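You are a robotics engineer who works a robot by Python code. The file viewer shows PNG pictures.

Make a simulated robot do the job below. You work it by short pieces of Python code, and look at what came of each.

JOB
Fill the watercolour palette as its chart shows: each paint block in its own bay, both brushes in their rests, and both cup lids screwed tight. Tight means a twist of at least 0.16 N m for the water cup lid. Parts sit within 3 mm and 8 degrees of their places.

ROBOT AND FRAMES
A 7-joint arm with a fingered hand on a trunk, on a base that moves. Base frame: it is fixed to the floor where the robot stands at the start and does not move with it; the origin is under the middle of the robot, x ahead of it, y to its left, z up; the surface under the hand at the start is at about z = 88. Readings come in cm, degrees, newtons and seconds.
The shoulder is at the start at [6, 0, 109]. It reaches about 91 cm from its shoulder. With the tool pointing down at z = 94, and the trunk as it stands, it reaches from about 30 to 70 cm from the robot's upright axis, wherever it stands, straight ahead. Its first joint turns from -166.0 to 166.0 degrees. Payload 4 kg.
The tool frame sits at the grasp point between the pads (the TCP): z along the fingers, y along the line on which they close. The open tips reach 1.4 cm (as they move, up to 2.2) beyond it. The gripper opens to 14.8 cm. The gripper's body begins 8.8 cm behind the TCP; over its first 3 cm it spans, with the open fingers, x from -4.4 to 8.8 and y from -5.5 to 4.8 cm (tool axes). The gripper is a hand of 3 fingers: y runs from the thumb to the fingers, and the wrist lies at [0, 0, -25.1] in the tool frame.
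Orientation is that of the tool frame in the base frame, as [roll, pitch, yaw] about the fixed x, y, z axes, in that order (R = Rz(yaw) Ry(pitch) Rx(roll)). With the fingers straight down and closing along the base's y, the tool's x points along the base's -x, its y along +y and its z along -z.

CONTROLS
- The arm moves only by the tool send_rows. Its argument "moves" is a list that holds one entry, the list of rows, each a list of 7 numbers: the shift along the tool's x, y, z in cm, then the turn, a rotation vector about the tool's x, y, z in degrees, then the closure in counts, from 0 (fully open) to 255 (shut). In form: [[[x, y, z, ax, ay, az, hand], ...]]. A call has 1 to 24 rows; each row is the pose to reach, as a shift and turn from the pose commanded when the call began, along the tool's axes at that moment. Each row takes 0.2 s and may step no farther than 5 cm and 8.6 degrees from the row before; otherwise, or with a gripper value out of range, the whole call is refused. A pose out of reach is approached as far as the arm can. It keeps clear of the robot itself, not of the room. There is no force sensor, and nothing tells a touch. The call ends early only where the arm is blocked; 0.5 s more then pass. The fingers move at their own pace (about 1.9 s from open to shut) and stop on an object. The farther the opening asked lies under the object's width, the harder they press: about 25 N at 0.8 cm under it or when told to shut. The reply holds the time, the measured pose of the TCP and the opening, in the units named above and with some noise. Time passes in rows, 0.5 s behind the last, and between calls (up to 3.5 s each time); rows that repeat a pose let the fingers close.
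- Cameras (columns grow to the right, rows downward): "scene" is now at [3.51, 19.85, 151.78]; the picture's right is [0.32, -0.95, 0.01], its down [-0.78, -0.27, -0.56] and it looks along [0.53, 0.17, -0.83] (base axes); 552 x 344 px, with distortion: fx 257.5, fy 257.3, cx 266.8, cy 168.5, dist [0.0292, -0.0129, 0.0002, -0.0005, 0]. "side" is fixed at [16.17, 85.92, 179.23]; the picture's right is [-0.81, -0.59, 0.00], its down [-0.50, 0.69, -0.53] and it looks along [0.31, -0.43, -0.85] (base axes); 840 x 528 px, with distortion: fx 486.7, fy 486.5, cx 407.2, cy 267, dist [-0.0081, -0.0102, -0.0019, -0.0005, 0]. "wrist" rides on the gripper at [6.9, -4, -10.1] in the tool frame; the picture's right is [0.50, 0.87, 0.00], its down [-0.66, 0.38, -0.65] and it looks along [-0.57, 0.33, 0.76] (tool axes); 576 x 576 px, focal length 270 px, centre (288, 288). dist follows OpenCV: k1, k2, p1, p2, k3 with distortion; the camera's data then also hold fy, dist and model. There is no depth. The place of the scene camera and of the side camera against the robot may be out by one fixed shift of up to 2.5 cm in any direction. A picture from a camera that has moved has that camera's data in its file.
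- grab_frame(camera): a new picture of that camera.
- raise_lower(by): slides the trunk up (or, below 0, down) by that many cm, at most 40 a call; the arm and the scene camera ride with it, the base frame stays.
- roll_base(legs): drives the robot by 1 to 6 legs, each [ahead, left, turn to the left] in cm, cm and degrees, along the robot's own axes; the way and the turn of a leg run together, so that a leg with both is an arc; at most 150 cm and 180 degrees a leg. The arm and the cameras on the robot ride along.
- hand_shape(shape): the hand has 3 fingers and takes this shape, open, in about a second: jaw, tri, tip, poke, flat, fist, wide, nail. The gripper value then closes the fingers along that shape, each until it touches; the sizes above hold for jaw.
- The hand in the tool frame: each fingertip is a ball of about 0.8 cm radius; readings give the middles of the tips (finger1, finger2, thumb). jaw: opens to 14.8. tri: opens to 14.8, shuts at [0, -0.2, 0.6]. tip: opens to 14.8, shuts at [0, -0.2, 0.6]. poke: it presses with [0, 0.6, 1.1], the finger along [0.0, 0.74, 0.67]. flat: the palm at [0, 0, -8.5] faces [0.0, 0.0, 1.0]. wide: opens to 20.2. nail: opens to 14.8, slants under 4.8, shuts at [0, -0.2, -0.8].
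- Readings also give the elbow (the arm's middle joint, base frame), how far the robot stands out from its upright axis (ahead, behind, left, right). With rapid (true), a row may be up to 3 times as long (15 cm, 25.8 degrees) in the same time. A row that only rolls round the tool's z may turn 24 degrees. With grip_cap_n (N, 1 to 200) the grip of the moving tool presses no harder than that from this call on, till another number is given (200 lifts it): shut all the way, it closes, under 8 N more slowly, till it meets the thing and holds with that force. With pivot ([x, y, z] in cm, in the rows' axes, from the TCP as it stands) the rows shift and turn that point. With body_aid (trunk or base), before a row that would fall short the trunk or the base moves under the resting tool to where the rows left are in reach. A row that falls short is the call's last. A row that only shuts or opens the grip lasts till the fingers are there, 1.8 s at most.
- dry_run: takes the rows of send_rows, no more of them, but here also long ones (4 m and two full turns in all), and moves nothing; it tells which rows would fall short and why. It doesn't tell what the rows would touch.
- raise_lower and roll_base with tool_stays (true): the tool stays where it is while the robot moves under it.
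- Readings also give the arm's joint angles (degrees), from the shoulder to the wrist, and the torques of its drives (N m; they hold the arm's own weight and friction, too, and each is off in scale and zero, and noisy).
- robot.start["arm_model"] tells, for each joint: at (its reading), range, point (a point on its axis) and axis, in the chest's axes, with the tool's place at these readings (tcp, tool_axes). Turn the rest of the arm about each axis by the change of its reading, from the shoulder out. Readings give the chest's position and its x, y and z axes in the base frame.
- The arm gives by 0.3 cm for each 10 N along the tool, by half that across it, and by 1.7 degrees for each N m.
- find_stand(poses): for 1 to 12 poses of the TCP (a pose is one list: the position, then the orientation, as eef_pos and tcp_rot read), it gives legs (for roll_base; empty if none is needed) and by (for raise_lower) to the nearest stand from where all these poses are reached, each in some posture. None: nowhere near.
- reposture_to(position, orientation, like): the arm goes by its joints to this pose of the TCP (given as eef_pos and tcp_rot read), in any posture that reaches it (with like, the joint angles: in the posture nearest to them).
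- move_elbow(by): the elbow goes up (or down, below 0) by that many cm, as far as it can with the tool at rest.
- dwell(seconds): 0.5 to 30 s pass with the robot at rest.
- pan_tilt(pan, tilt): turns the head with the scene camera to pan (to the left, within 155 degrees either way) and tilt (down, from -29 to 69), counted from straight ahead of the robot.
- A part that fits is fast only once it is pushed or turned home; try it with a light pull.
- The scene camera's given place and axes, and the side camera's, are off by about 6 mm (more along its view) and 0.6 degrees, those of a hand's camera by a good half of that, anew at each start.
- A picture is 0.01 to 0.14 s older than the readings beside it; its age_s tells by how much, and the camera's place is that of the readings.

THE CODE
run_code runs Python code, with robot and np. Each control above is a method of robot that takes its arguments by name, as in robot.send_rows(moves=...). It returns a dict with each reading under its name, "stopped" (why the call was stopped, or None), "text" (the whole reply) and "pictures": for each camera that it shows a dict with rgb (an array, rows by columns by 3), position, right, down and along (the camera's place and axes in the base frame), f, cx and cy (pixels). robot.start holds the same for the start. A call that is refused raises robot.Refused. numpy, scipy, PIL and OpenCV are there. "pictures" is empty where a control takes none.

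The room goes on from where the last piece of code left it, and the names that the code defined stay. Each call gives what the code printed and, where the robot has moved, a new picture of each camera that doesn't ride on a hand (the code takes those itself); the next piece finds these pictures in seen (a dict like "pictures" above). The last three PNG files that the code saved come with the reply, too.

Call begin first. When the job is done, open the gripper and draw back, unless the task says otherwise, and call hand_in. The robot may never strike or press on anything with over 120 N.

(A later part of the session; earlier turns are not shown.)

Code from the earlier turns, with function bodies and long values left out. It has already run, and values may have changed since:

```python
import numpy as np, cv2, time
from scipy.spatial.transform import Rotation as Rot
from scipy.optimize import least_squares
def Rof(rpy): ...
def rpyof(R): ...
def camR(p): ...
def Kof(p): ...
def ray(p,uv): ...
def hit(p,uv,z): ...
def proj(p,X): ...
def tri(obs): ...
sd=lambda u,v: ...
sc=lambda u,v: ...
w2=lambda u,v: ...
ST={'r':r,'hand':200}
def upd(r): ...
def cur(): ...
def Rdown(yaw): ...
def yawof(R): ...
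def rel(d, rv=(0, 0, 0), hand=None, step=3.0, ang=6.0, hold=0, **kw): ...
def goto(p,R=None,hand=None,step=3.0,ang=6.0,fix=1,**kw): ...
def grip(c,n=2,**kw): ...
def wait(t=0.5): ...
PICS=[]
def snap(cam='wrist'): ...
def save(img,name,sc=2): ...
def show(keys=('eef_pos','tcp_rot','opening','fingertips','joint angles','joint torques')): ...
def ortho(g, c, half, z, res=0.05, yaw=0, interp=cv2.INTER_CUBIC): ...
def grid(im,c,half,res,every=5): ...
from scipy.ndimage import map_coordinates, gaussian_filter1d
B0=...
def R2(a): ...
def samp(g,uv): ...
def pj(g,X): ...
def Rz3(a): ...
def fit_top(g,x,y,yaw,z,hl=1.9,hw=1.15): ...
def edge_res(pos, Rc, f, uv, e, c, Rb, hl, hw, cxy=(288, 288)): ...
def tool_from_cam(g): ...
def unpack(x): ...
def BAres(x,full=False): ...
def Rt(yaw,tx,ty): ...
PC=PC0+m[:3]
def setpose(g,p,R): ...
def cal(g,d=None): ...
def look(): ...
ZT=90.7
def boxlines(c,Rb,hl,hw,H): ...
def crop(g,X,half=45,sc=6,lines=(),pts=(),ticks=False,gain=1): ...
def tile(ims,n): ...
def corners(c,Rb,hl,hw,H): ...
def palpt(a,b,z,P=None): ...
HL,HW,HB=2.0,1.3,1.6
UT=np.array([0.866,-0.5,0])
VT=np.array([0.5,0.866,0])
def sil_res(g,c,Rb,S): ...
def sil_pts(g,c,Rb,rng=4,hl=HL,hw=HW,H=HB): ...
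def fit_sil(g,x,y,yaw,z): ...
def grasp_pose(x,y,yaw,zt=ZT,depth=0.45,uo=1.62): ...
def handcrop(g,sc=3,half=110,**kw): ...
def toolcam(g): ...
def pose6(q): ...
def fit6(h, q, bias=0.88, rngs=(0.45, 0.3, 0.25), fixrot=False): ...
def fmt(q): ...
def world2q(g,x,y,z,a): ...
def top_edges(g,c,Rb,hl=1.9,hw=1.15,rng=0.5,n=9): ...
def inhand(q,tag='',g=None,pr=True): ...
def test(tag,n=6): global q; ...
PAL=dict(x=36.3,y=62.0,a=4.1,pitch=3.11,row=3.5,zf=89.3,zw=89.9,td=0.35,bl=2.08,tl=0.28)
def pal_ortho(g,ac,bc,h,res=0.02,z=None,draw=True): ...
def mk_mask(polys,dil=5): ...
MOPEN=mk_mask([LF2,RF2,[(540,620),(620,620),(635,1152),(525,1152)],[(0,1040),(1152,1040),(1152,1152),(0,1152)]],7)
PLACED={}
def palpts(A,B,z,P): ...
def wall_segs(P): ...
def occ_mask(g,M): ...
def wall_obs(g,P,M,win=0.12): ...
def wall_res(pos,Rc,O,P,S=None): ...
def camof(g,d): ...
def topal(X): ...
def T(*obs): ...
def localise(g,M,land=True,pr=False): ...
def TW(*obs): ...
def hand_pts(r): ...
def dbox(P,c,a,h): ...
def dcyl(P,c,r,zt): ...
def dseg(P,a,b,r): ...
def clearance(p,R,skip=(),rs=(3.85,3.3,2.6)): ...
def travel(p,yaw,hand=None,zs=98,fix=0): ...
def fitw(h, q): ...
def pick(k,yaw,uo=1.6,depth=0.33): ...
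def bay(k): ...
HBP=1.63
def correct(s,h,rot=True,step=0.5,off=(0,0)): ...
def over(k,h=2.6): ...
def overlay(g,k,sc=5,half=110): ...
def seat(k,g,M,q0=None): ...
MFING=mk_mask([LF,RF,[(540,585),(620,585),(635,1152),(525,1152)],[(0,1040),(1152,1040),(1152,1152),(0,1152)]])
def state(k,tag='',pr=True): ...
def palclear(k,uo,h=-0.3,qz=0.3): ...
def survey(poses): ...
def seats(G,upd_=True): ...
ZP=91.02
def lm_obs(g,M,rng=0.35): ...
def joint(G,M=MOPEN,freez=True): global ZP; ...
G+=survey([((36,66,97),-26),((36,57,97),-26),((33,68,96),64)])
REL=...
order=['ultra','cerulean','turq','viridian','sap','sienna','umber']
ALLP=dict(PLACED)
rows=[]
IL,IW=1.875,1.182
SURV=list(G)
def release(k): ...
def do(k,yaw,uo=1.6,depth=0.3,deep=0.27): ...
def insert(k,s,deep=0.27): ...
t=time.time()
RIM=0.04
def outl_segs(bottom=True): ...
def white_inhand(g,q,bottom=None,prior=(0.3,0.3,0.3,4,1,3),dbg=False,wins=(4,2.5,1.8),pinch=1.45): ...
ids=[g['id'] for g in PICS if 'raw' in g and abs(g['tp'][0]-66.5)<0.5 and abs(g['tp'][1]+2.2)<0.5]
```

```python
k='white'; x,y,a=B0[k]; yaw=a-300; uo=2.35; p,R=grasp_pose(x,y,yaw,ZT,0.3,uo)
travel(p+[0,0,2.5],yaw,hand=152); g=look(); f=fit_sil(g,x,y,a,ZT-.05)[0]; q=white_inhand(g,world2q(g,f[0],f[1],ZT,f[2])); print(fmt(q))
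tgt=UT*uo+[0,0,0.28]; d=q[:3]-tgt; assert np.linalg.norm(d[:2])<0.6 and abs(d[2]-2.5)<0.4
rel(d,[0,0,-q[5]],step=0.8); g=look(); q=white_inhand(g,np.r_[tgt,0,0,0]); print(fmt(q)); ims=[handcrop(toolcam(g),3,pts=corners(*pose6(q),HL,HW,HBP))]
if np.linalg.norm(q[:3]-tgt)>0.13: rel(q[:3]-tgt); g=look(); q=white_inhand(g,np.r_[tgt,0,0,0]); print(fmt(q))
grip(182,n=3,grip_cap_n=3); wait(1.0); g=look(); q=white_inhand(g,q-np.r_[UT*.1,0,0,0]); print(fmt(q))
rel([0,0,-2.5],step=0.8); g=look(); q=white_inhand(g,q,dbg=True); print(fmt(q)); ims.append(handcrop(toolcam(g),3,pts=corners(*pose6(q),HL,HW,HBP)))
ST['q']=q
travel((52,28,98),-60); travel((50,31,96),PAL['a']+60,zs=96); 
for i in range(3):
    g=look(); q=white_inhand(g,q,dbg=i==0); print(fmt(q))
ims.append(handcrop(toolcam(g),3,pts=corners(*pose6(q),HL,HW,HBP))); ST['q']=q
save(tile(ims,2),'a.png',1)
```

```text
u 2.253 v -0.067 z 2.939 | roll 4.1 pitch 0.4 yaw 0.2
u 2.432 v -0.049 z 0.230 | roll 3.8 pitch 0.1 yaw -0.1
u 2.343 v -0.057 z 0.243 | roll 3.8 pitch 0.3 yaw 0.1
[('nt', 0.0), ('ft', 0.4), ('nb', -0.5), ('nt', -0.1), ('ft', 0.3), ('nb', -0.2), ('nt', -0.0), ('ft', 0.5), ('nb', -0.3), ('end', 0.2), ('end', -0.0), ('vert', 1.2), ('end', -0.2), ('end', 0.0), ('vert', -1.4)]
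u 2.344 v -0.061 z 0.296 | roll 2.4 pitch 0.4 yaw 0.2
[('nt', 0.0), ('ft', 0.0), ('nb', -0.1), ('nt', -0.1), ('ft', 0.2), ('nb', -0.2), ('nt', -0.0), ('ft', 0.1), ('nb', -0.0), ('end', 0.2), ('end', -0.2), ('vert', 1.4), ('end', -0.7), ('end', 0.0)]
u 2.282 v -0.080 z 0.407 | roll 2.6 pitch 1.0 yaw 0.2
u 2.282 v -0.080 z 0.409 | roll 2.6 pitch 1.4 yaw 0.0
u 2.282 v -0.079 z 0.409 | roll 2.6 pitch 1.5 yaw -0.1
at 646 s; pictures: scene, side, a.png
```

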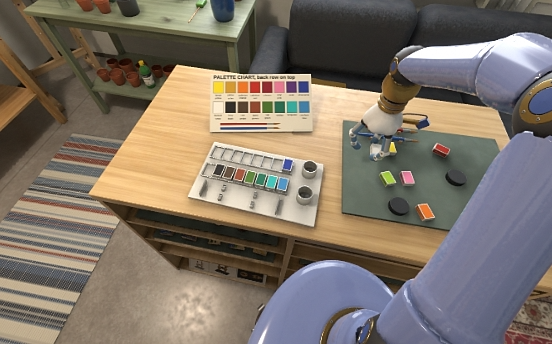

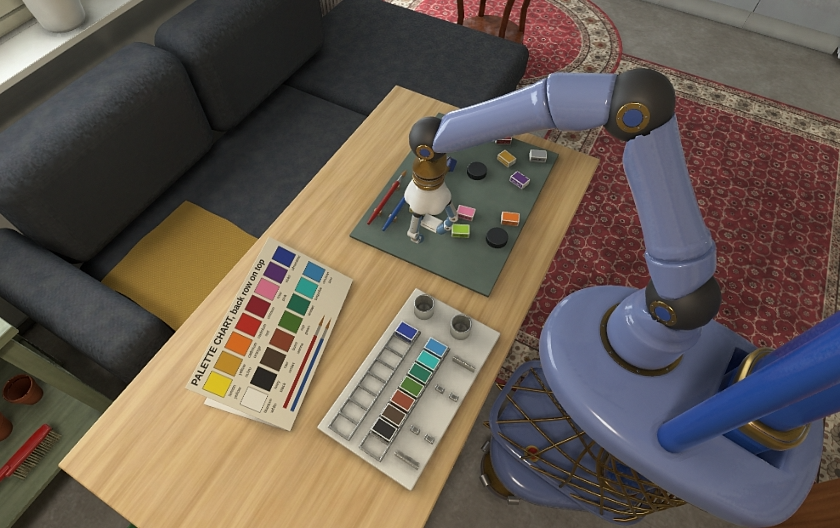

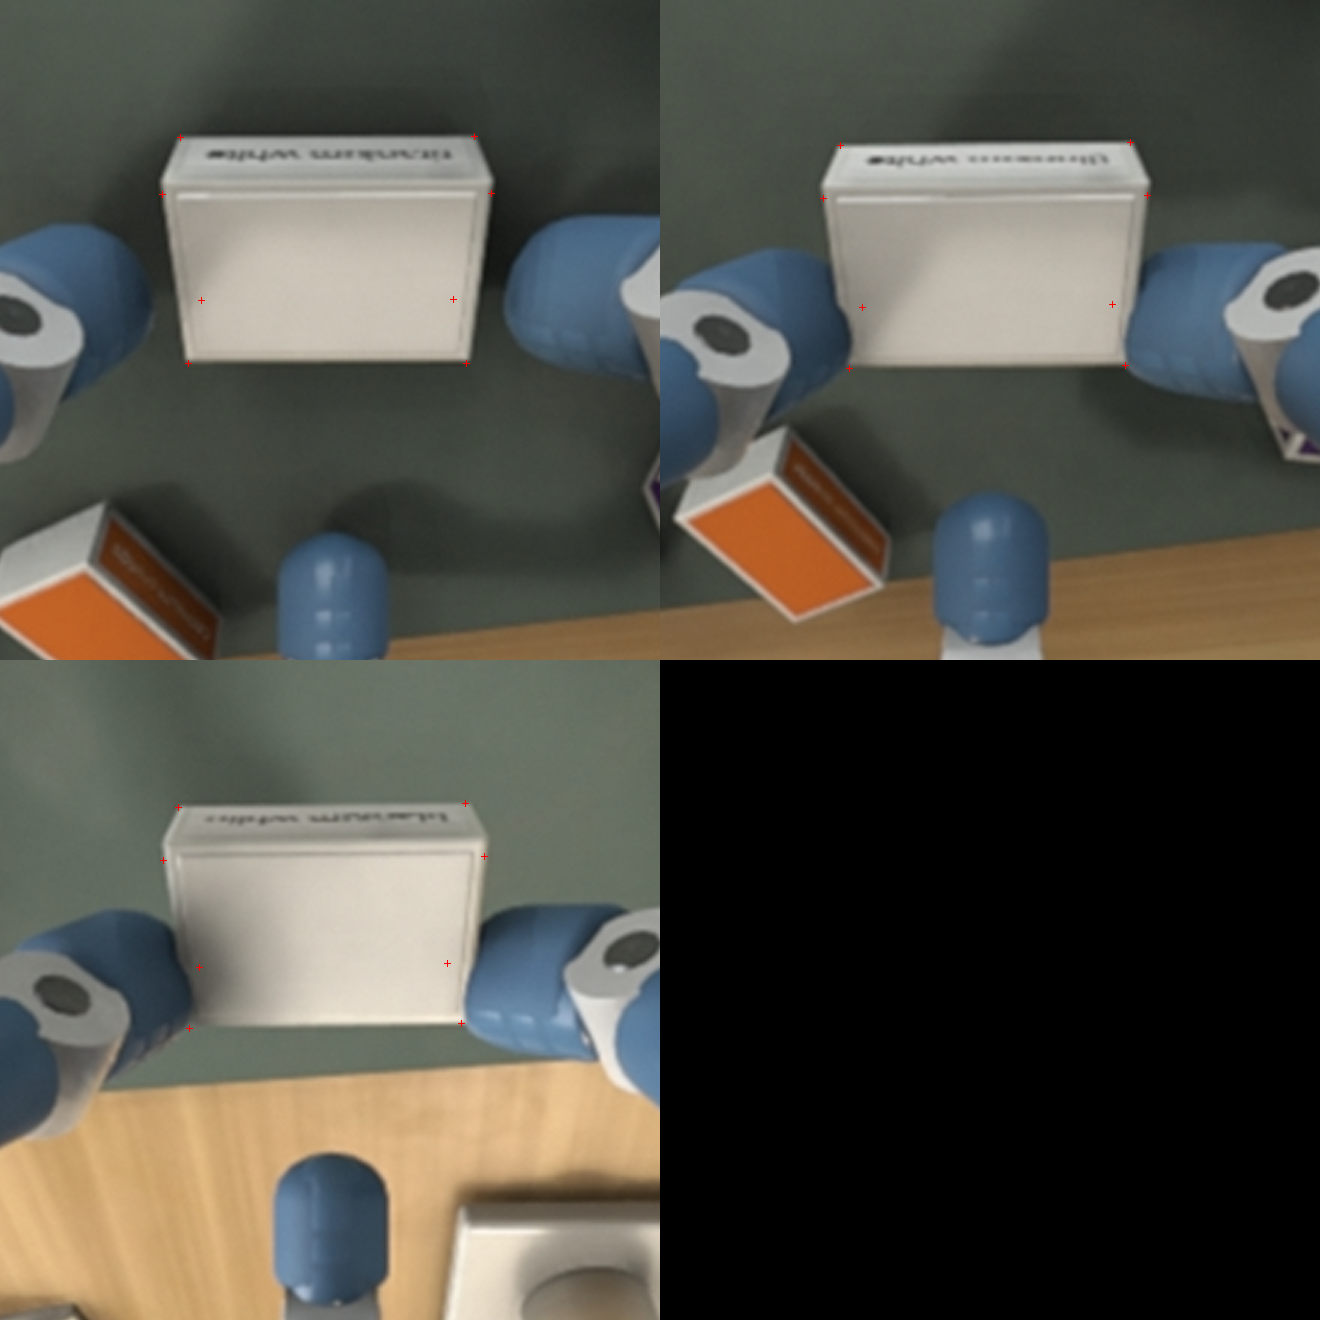

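```python
def white_inhand(g,q,bottom=None,prior=(0.3,0.3,0.3,4,1,3),dbg=False,wins=(4,2.5,1.8),pinch=1.45):
    h=toolcam(g); q0=np.array(q,float); q=q0.copy()
    if bottom is None: bottom=(g['tp'][2]-q[2]-HBP>91.0) or g['tp'][1]<38
    held=g['r']['opening']<5
    segs=[s_ for s_ in outl_segs(bottom) if s_[2]!='nt']+[([a,IW,-RIM/2],[b,IW,-RIM/2],'step') for a,b in ((-1.7,-0.7),(-0.6,0.6),(0.7,1.7))]
    for win in wins:
        c,Rb=pose6(q); OB=[]; ts=np.arange(-win-2,win+2.01,0.2)
        for a,b,tag in segs:
            if held and tag=='end' and abs((a[1]+b[1])/2+q[:3]@UT-pinch)<0.95: continue
            P=pj(h,c+np.array([a,b])@Rb.T); t=P[1]-P[0]; t/=np.linalg.norm(t); n=np.array([t[1],-t[0]])
            uv=P[0]+np.linspace(0,1,14)[:,None,None]*(P[1]-P[0])+ts[None,:,None]*n
            pr=((samp(g,uv)/255)**2.2).mean(0)
            if tag=='step':
                y=pr.mean(1); y=y/y.mean(); d=np.abs(gaussian_filter1d(y,3,order=2)-0*y)*25; thr=0.03
                if ST.get('steppol'): d=np.maximum(gaussian_filter1d(y-y.mean(),3,order=2)*25*ST['steppol'],0)
            else:
                dd=gaussian_filter1d(pr,2,axis=0,order=1); d=np.linalg.norm(dd,axis=1)/np.linalg.norm(pr.mean(0))*5; thr=0.07
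            pk=[j for j in range(10,len(d)-10) if d[j]>=d[j-1] and d[j]>d[j+1] and d[j]>thr]
            if not pk: continue
            j=max(pk,key=lambda j:d[j]*np.exp(-(ts[j]/win)**2)); j2=0.5*(d[j-1]-d[j+1])/(d[j-1]-2*d[j]+d[j+1])
            OB.append((np.array([a,b]),P.mean(0)+(ts[j]+0.2*j2)*n,min(1,d[j]/(3*thr)),tag))
        def res(q):
            c,Rb=pose6(q); r=[]
            for ab,uv,w,tag in OB:
                P=pj(h,c+ab@Rb.T); t=P[1]-P[0]; t/=np.linalg.norm(t); r.append(w*((uv-P[0])@np.array([t[1],-t[0]]))/0.2)
            return np.r_[r,(q-q0)/prior]
        o=least_squares(res,q,loss='soft_l1'); q=o.x
    if dbg: print([(x[3],round(float(r)*.2,1)) for x,r in zip(OB,o.fun)])
    return q
ST['steppol']=1
for i in (30,32,33,34): print(i,fmt(white_inhand(PICS[i],np.r_[UT*1.5+[0,0,.14],0,0,0])))
ST['steppol']=0
for gg in PICS[-6:-3]: print(gg['id'],fmt(white_inhand(gg,np.r_[UT*2.45+[0,0,.25],0,0,0])))
ST['steppol']=1
q=np.r_[UT*2.43+[0,0,.35],-4,0,0]
for gg in PICS[-3:]+[look()]:
    q=white_inhand(gg,q,dbg=True); print(fmt(q))
c,Rb=pose6(q); ST['q']=q
save(crop(toolcam(gg),(287,222),65,9,pts=corners(c,Rb,HL,HW,HBP)+corners(c,Rb,IL,IW,0)[:4]),'a.png',1)
```

```text
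30 u 1.628 v -0.120 z 0.130 | roll 0.6 pitch -0.0 yaw -0.4
32 u 1.432 v 0.034 z 0.209 | roll 0.5 pitch -0.1 yaw 0.2
33 u 1.437 v 0.053 z 0.179 | roll 0.6 pitch 0.3 yaw -0.0
34 u 1.423 v 0.038 z 0.168 | roll -0.1 pitch -0.0 yaw 0.0
242 u 2.498 v -0.046 z 0.214 | roll 0.8 pitch 0.4 yaw 0.0
243 u 2.414 v -0.056 z 0.214 | roll 0.7 pitch 0.4 yaw 0.2
244 u 2.420 v -0.061 z 0.264 | roll -0.9 pitch 0.3 yaw 0.4
[('ft', -0.1), ('nb', -0.1), ('ft', 0.2), ('nb', -0.2), ('ft', 0.2), ('nb', -0.0), ('end', 0.1), ('end', -0.1), ('vert', 0.6), ('end', -0.1), ('end', 0.2), ('vert', -1.3), ('step', 0.1), ('step', -0.1), ('step', -0.3)]
u 2.436 v -0.076 z 0.321 | roll -3.4 pitch 0.4 yaw 0.4
[('ft', -0.1), ('nb', -0.1), ('ft', 0.2), ('nb', -0.2), ('ft', 0.2), ('nb', -0.0), ('end', 0.0), ('end', -0.1), ('vert', 0.6), ('end', -0.1), ('end', 0.2), ('vert', -1.3), ('step', 0.1), ('step', -0.1), ('step', -0.3)]
u 2.434 v -0.075 z 0.326 | roll -3.4 pitch 0.7 yaw 0.3
[('ft', -0.0), ('nb', -0.1), ('ft', 0.2), ('nb', -0.2), ('ft', 0.1), ('nb', -0.0), ('end', 0.0), ('end', -0.1), ('vert', 0.6), ('end', -0.1), ('end', 0.2), ('vert', -1.4), ('step', 0.1), ('step', -0.0), ('step', -0.3)]
u 2.435 v -0.074 z 0.324 | roll -3.3 pitch 0.8 yaw 0.3
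[('ft', -0.0), ('nb', -0.1), ('ft', 0.2), ('nb', -0.2), ('ft', 0.1), ('nb', -0.0), ('end', 0.0), ('end', -0.1), ('vert', 0.5), ('end', -0.1), ('end', 0.2), ('vert', -1.4), ('step', 0.1), ('step', -0.0), ('step', -0.3)]
u 2.434 v -0.075 z 0.327 | roll -3.4 pitch 0.9 yaw 0.2
at 647 s; pictures: scene, side, a.png
```

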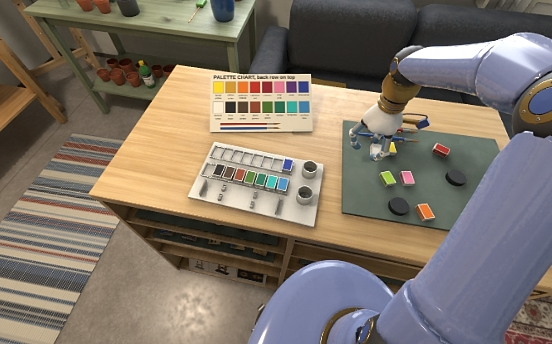

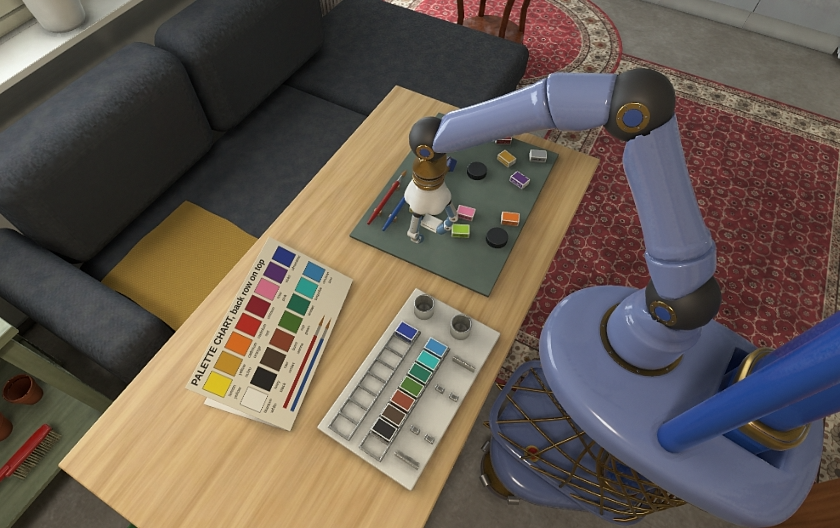

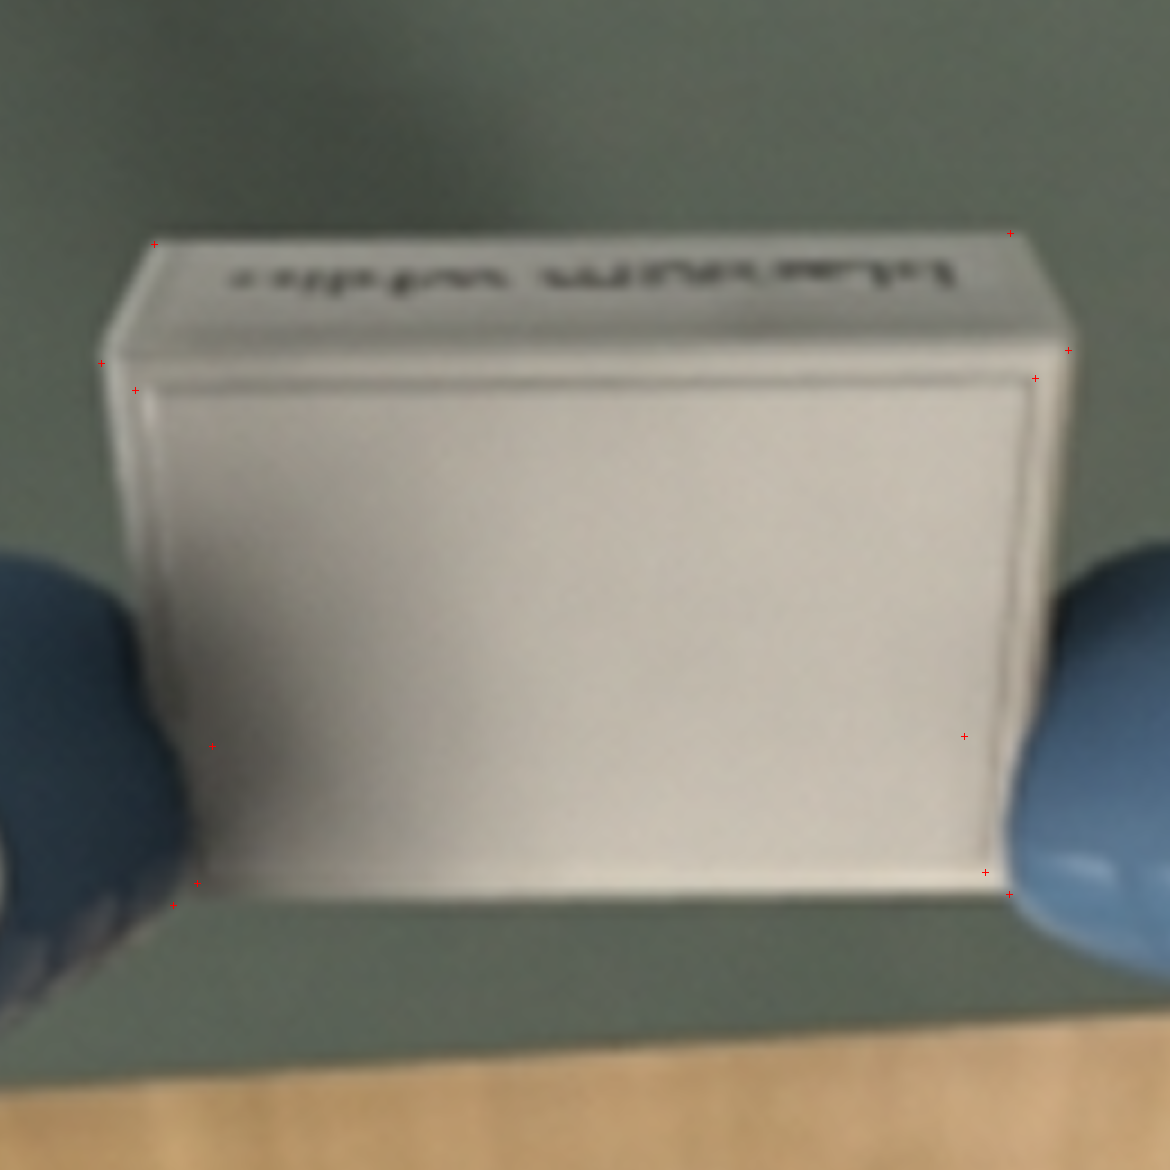

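```python
p0,R0=cur(); rel([0,0,p0[2]-0.33-ZT-0.2],step=0.8); show(('eef_pos',)); grip(156,n=3); g=look()
q=white_inhand(g,np.r_[UT*2.5+[0,0,.45],0,0,0],prior=(.3,.3,.3,1,.3,3)); print(fmt(q)); grip(152)
tgt=UT*2.22+[0,0,0.25]
for i in range(3):
    if np.linalg.norm(q[:3]-tgt)<0.07: break
    rel(q[:3]-tgt,[0,0,-q[5]]); g=look(); q=white_inhand(g,np.r_[tgt,0,0,0],prior=(.3,.3,.3,1,.3,3)); print(fmt(q))
grip(182,n=3,grip_cap_n=3); wait(1.0); rel([0,0,-2.5],step=0.8); g=look()
def wq(g,q,**kw):
    q=q.copy(); q[4]=0; return white_inhand(g,q,prior=(.3,.3,.3,4,.3,3),**kw)
q=wq(g,q-np.r_[UT*.1,0,0,0],dbg=True); print(fmt(q)); ST['q']=q
ims=[crop(toolcam(g),(287,230),65,5,pts=corners(*pose6(q),HL,HW,HBP))]
_wi=white_inhand
def state(k,tag='',pr=True):
    g=look(); q,_=inhand(ST['q'],g=g,pr=False) if k!='white' else (wq(g,ST['q'],wins=(2.5,1.8)),g); ST['q']=q
    M=MFING.copy(); cv2.fillConvexPoly(M,cv2.convexHull(np.round(pj(toolcam(g),np.array(corners(*pose6(q),HL+.15,HW+.15,HBP)))).astype(np.int32)),1)
    localise(g,M)
    qq=q+[0,0,0,-0.5 if k=='white' else 0,0,0]; c,Rb=pose6(qq); c=g['tp']+g['tR']@c; Rb=g['tR']@Rb
    bot=c-Rb[:,2]*HBP; a0,b0=bay(k); e=topal(bot)-[a0,b0,PAL['zw']]
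    Rp=Rz3(PAL['a']).T@Rb
    if Rp[0,0]<0: Rp=Rp@np.diag([-1,-1,1.])
    rv=np.degrees(Rot.from_matrix(Rp).as_rotvec())
    if pr: print('%-6s ea %.3f eb %.3f h %.3f rot %s | %s | n %d lm %d'%(tag,*e,rv.round(1),fmt(q),g['loc']['n'],g['loc']['lm']))
    return dict(e=e,rv=rv,g=g,bot=bot,q=q)
s=over('white'); ims.append(crop(toolcam(s['g']),(287,230),65,5,pts=corners(*pose6(s['q']),HL,HW,HBP)))
correct(s,0.6); s=state('white'); ims.append(overlay(s['g'],'white',5,65))
save(tile(ims,2),'a.png',1)
```

```text
{'eef_pos': [49.95, 31.01, 91.26]}
u 2.359 v -0.065 z 0.582 | roll 0.9 pitch 0.2 yaw -0.2
u 2.203 v -0.016 z 0.217 | roll 0.8 pitch 0.2 yaw -0.3
[('ft', 0.0), ('nb', -0.1), ('ft', 0.1), ('nb', -0.1), ('ft', 0.1), ('nb', -0.1), ('end', -0.0), ('vert', 0.6), ('end', 0.0), ('vert', -1.4), ('step', -0.0), ('step', -0.1), ('step', -0.0)]
u 2.045 v -0.008 z 0.226 | roll -0.7 pitch -0.0 yaw -1.8
over   ea 0.062 eb 0.253 h 2.597 rot [ 0.3 -0.1 -2. ] | u 2.009 v 0.001 z 0.249 | roll -0.2 pitch -0.1 yaw -2.0 | n 18 lm 2
       ea -0.011 eb -0.270 h 0.697 rot [-1.9 -0.4 -1. ] | u 2.092 v -0.020 z 0.137 | roll 2.1 pitch 0.0 yaw -2.9 | n 15 lm 2
at 665 s; pictures: scene, side, a.png
```

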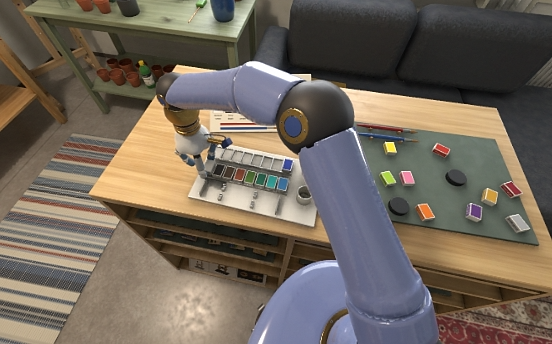

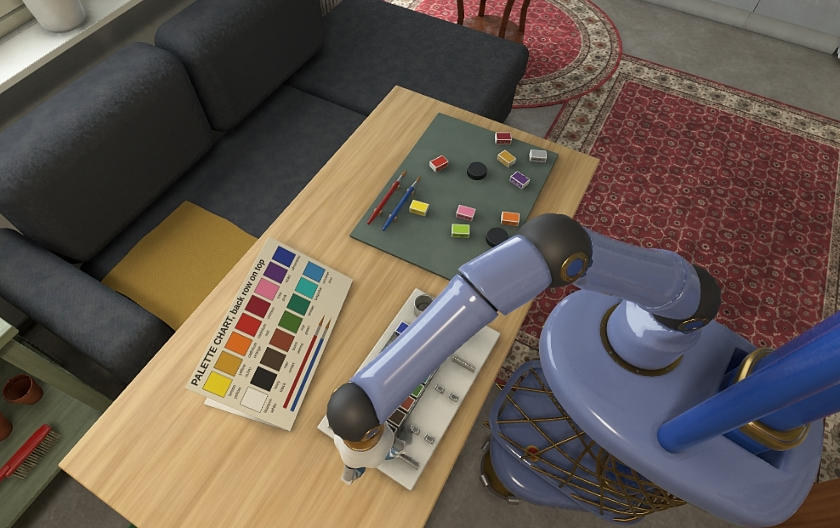

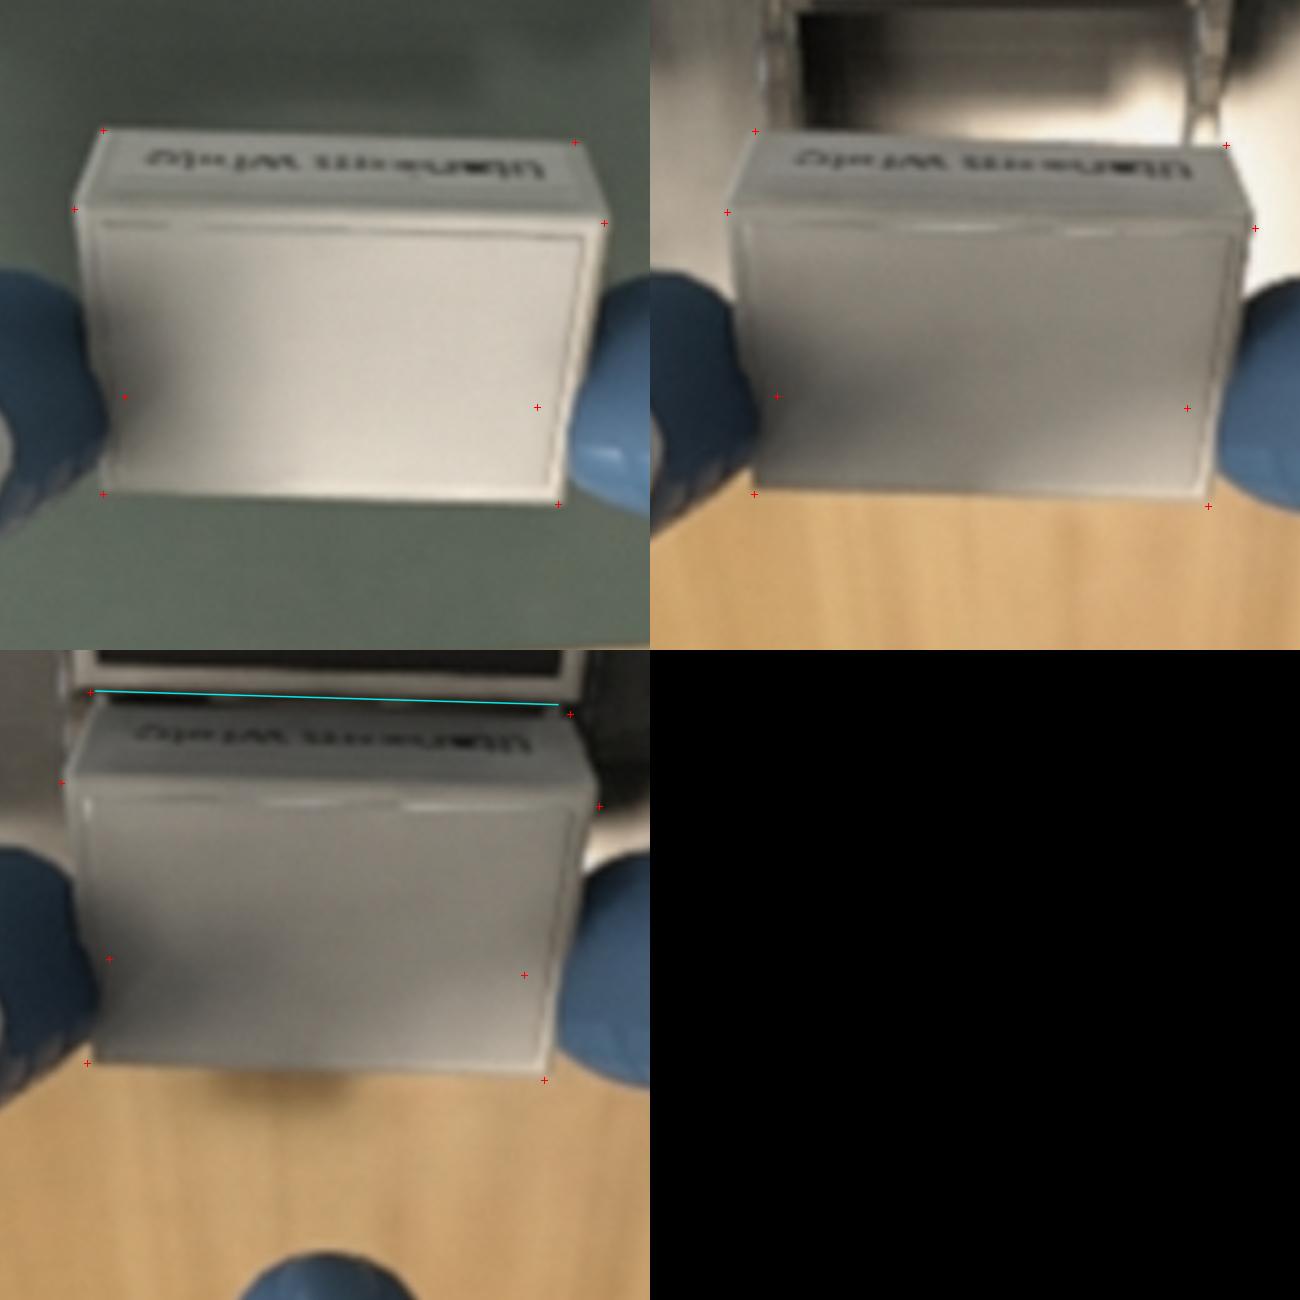

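```python
gref=PICS[-3]; QW=wq(gref,np.r_[UT*2.045+[0,0,.226],-.7,0,-1.8]); print(gref['tp'],fmt(QW))
def textshift(g):
    def prep(im):
        a=np.log(im.astype(np.float32).mean(2)+10); a=a-cv2.GaussianBlur(a,(0,0),2.5); return cv2.resize(a[180:215,235:345],None,fx=8,fy=8,interpolation=cv2.INTER_CUBIC)
    A,B=prep(gref['rgb']),prep(g['rgb']); out=[]
    for x0,x1 in ((14,52),(55,98)):
        Tm=A[14*8:22*8,x0*8:x1*8]; r=cv2.matchTemplate(B[:,(x0-5)*8:(x1+5)*8],Tm,cv2.TM_CCOEFF_NORMED); j,i=np.unravel_index(r.argmax(),r.shape); out+=[i/8-5,j/8-14,r.max()]
    return np.array(out)
for gg in PICS[-3:]: print(textshift(gg))
def wq(g,q,**kw):
    t=textshift(g); print('   text',t.round(2)); return QW.copy()
ST['q']=QW.copy(); s=state('white')
aim=np.array([0,0.005]); correct(s,0.5); s=state('white')
for it in range(4):
    correct(s,0.28,off=aim); s=state('white','0.28')
    correct(s,0.1,off=aim+(s['e'][:2]-aim)*.3); s=state('white','0.1')
    if np.abs(s['e'][:2]-aim).max()<0.045 and abs(s['rv'][2])<0.7: break
save(overlay(s['g'],'white',5,110),'a.png',1)
```

```text
[49.98  30.868 93.428] u 2.045 v -0.008 z 0.226 | roll -0.7 pitch 0.0 yaw -1.8
[0. 0. 1. 0. 0. 1.]
[-0.25   0.     0.929 -0.5   -0.125  0.749]
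[-0.25  -0.125  0.953 -0.5   -0.125  0.958]
   text [-0.25 -0.12  0.95 -0.5  -0.12  0.96]
       ea -0.025 eb -0.145 h 0.610 rot [ 0.9 -0.3  0. ] | u 2.045 v -0.008 z 0.226 | roll -0.7 pitch 0.0 yaw -1.8 | n 15 lm 2
   text [-0.25 -0.12  0.93 -0.38 -0.12  0.97]
       ea 0.057 eb 0.003 h 0.483 rot [ 0.8 -0.3  0.5] | u 2.045 v -0.008 z 0.226 | roll -0.7 pitch 0.0 yaw -1.8 | n 16 lm 2
   text [-0.25  0.    0.96 -0.5  -0.12  0.98]
0.28   ea -0.070 eb 0.001 h 0.279 rot [0.6 0.1 0.1] | u 2.045 v -0.008 z 0.226 | roll -0.7 pitch 0.0 yaw -1.8 | n 15 lm 2
   text [-0.25  0.    0.96 -0.38  0.    0.97]
0.1    ea 0.001 eb 0.010 h 0.165 rot [0.7 0.1 0. ] | u 2.045 v -0.008 z 0.226 | roll -0.7 pitch 0.0 yaw -1.8 | n 15 lm 2
at 669 s; pictures: scene, side, a.png
```

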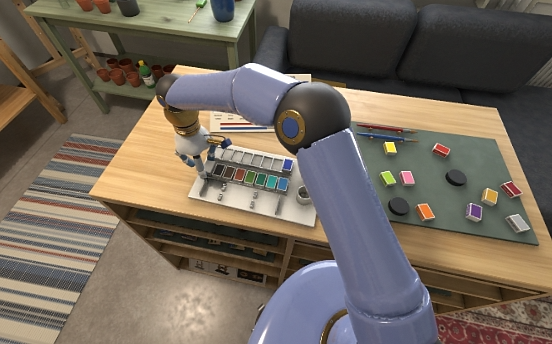

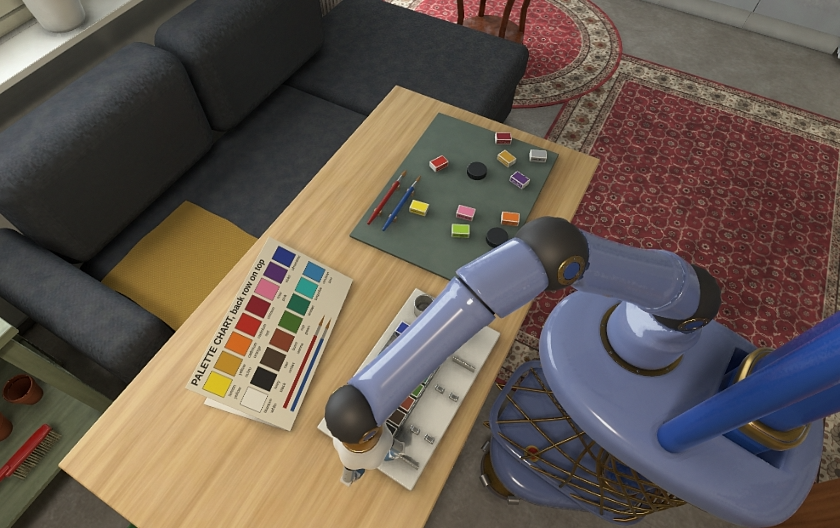

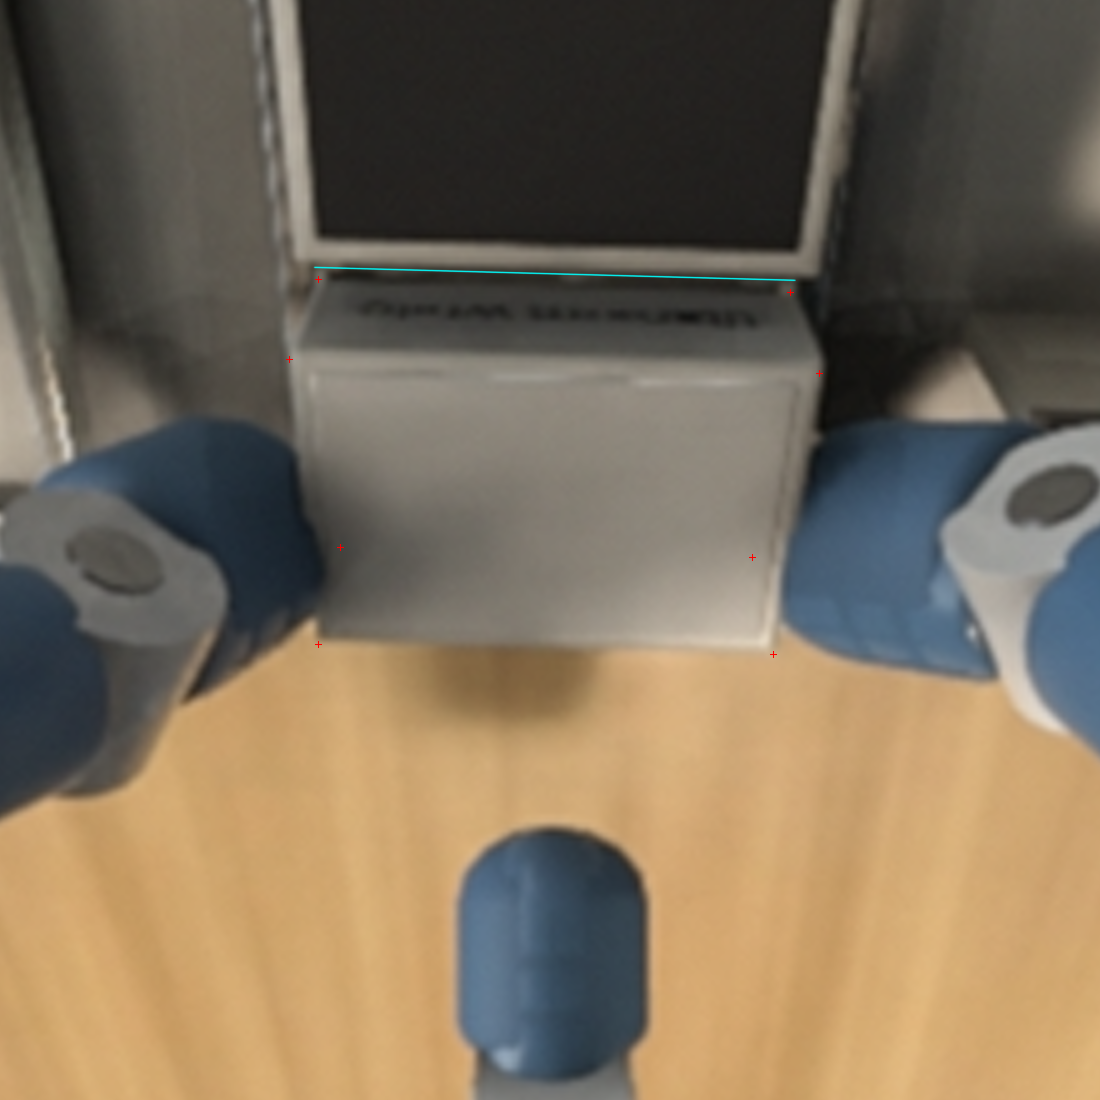

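```python
ims=[]
for h in (-0.08,-0.24):
    correct(s,h,rot=False,off=aim+(s['e'][:2]-aim)*.4); s=state('white','%.2f'%h); ims.append(overlay(s['g'],'white',4,80))
save(tile(ims,2),'a.png',1)
```

```text
text [-0.62  0.38  0.88 -0.62  0.25  0.89]
-0.08  ea -0.048 eb 0.037 h -0.110 rot [0.6 0.1 0. ] | u 2.045 v -0.008 z 0.226 | roll -0.7 pitch 0.0 yaw -1.8 | n 14 lm 2
   text [-0.38  0.12  0.92 -0.5   0.25  0.78]
-0.24  ea 0.019 eb 0.044 h -0.228 rot [0.7 0.1 0. ] | u 2.045 v -0.008 z 0.226 | roll -0.7 pitch 0.0 yaw -1.8 | n 15 lm 2
at 671 s; pictures: scene, side, a.png
```

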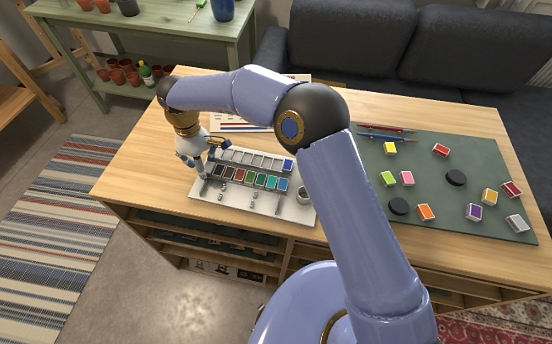

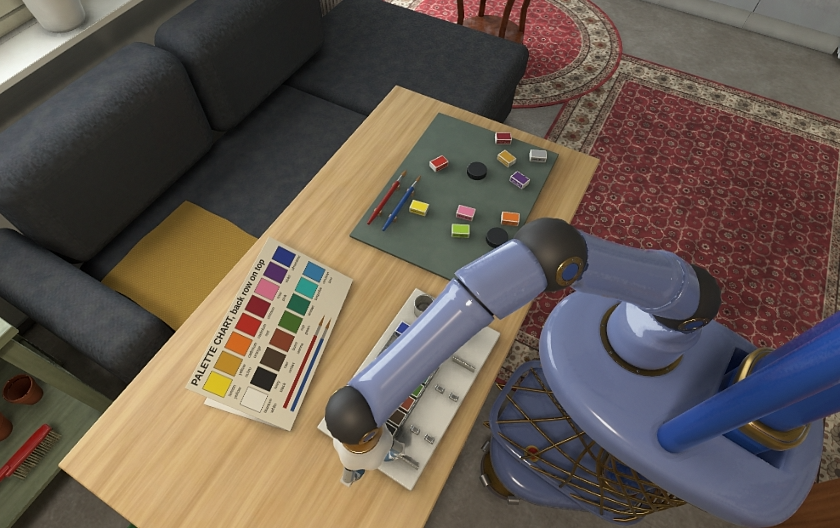

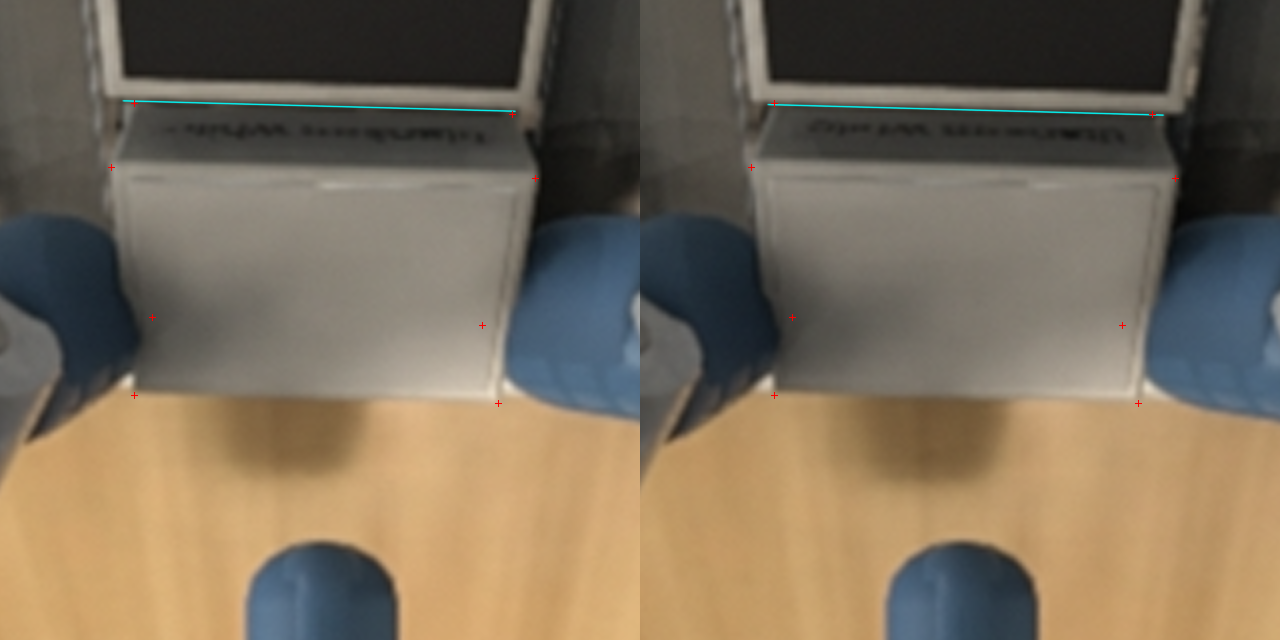

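```python
grip(164,n=3); rel([0,0,-2.2],step=0.6); grip(152)
X0=palpt(*bay('white'),ZP); PLACED['white']=(X0[0],X0[1],PAL['a'],ZP)
ims=[]
g=localise(look(),MOPEN); ims.append(crop(g,X0,80,4,pts=corners(X0,Rz3(PAL['a']),HL,HW,0)[:4]))
for pos,yaw in (((36,70,97),-26),((31,66,96),64)):
    travel(pos,yaw,zs=96); g=localise(look(),MOPEN); ims.append(crop(g,X0,80,4,pts=corners(X0,Rz3(PAL['a']),HL,HW,0)[:4])); SURV.append(g)
joint(SURV,freez=False)
save(tile(ims,2),'a.png',1)
```

```text
z 91.123 {'ultra': ([0.06, -0.02, -0.47], 3), 'cerulean': ([0.05, -0.03, 0.07], 5), 'turq': ([-0.02, -0.04, -0.07], 6), 'viridian': ([0.0, -0.05, 0.02], 8), 'sap': ([-0.04, -0.03, -0.15], 10), 'sienna': ([0.01, -0.04, 0.0], 11), 'umber': ([-0.03, 0.02, -0.33], 12), 'black': ([0.01, -0.02, 0.05], 4)}
at 684 s; pictures: scene, side, a.png
```

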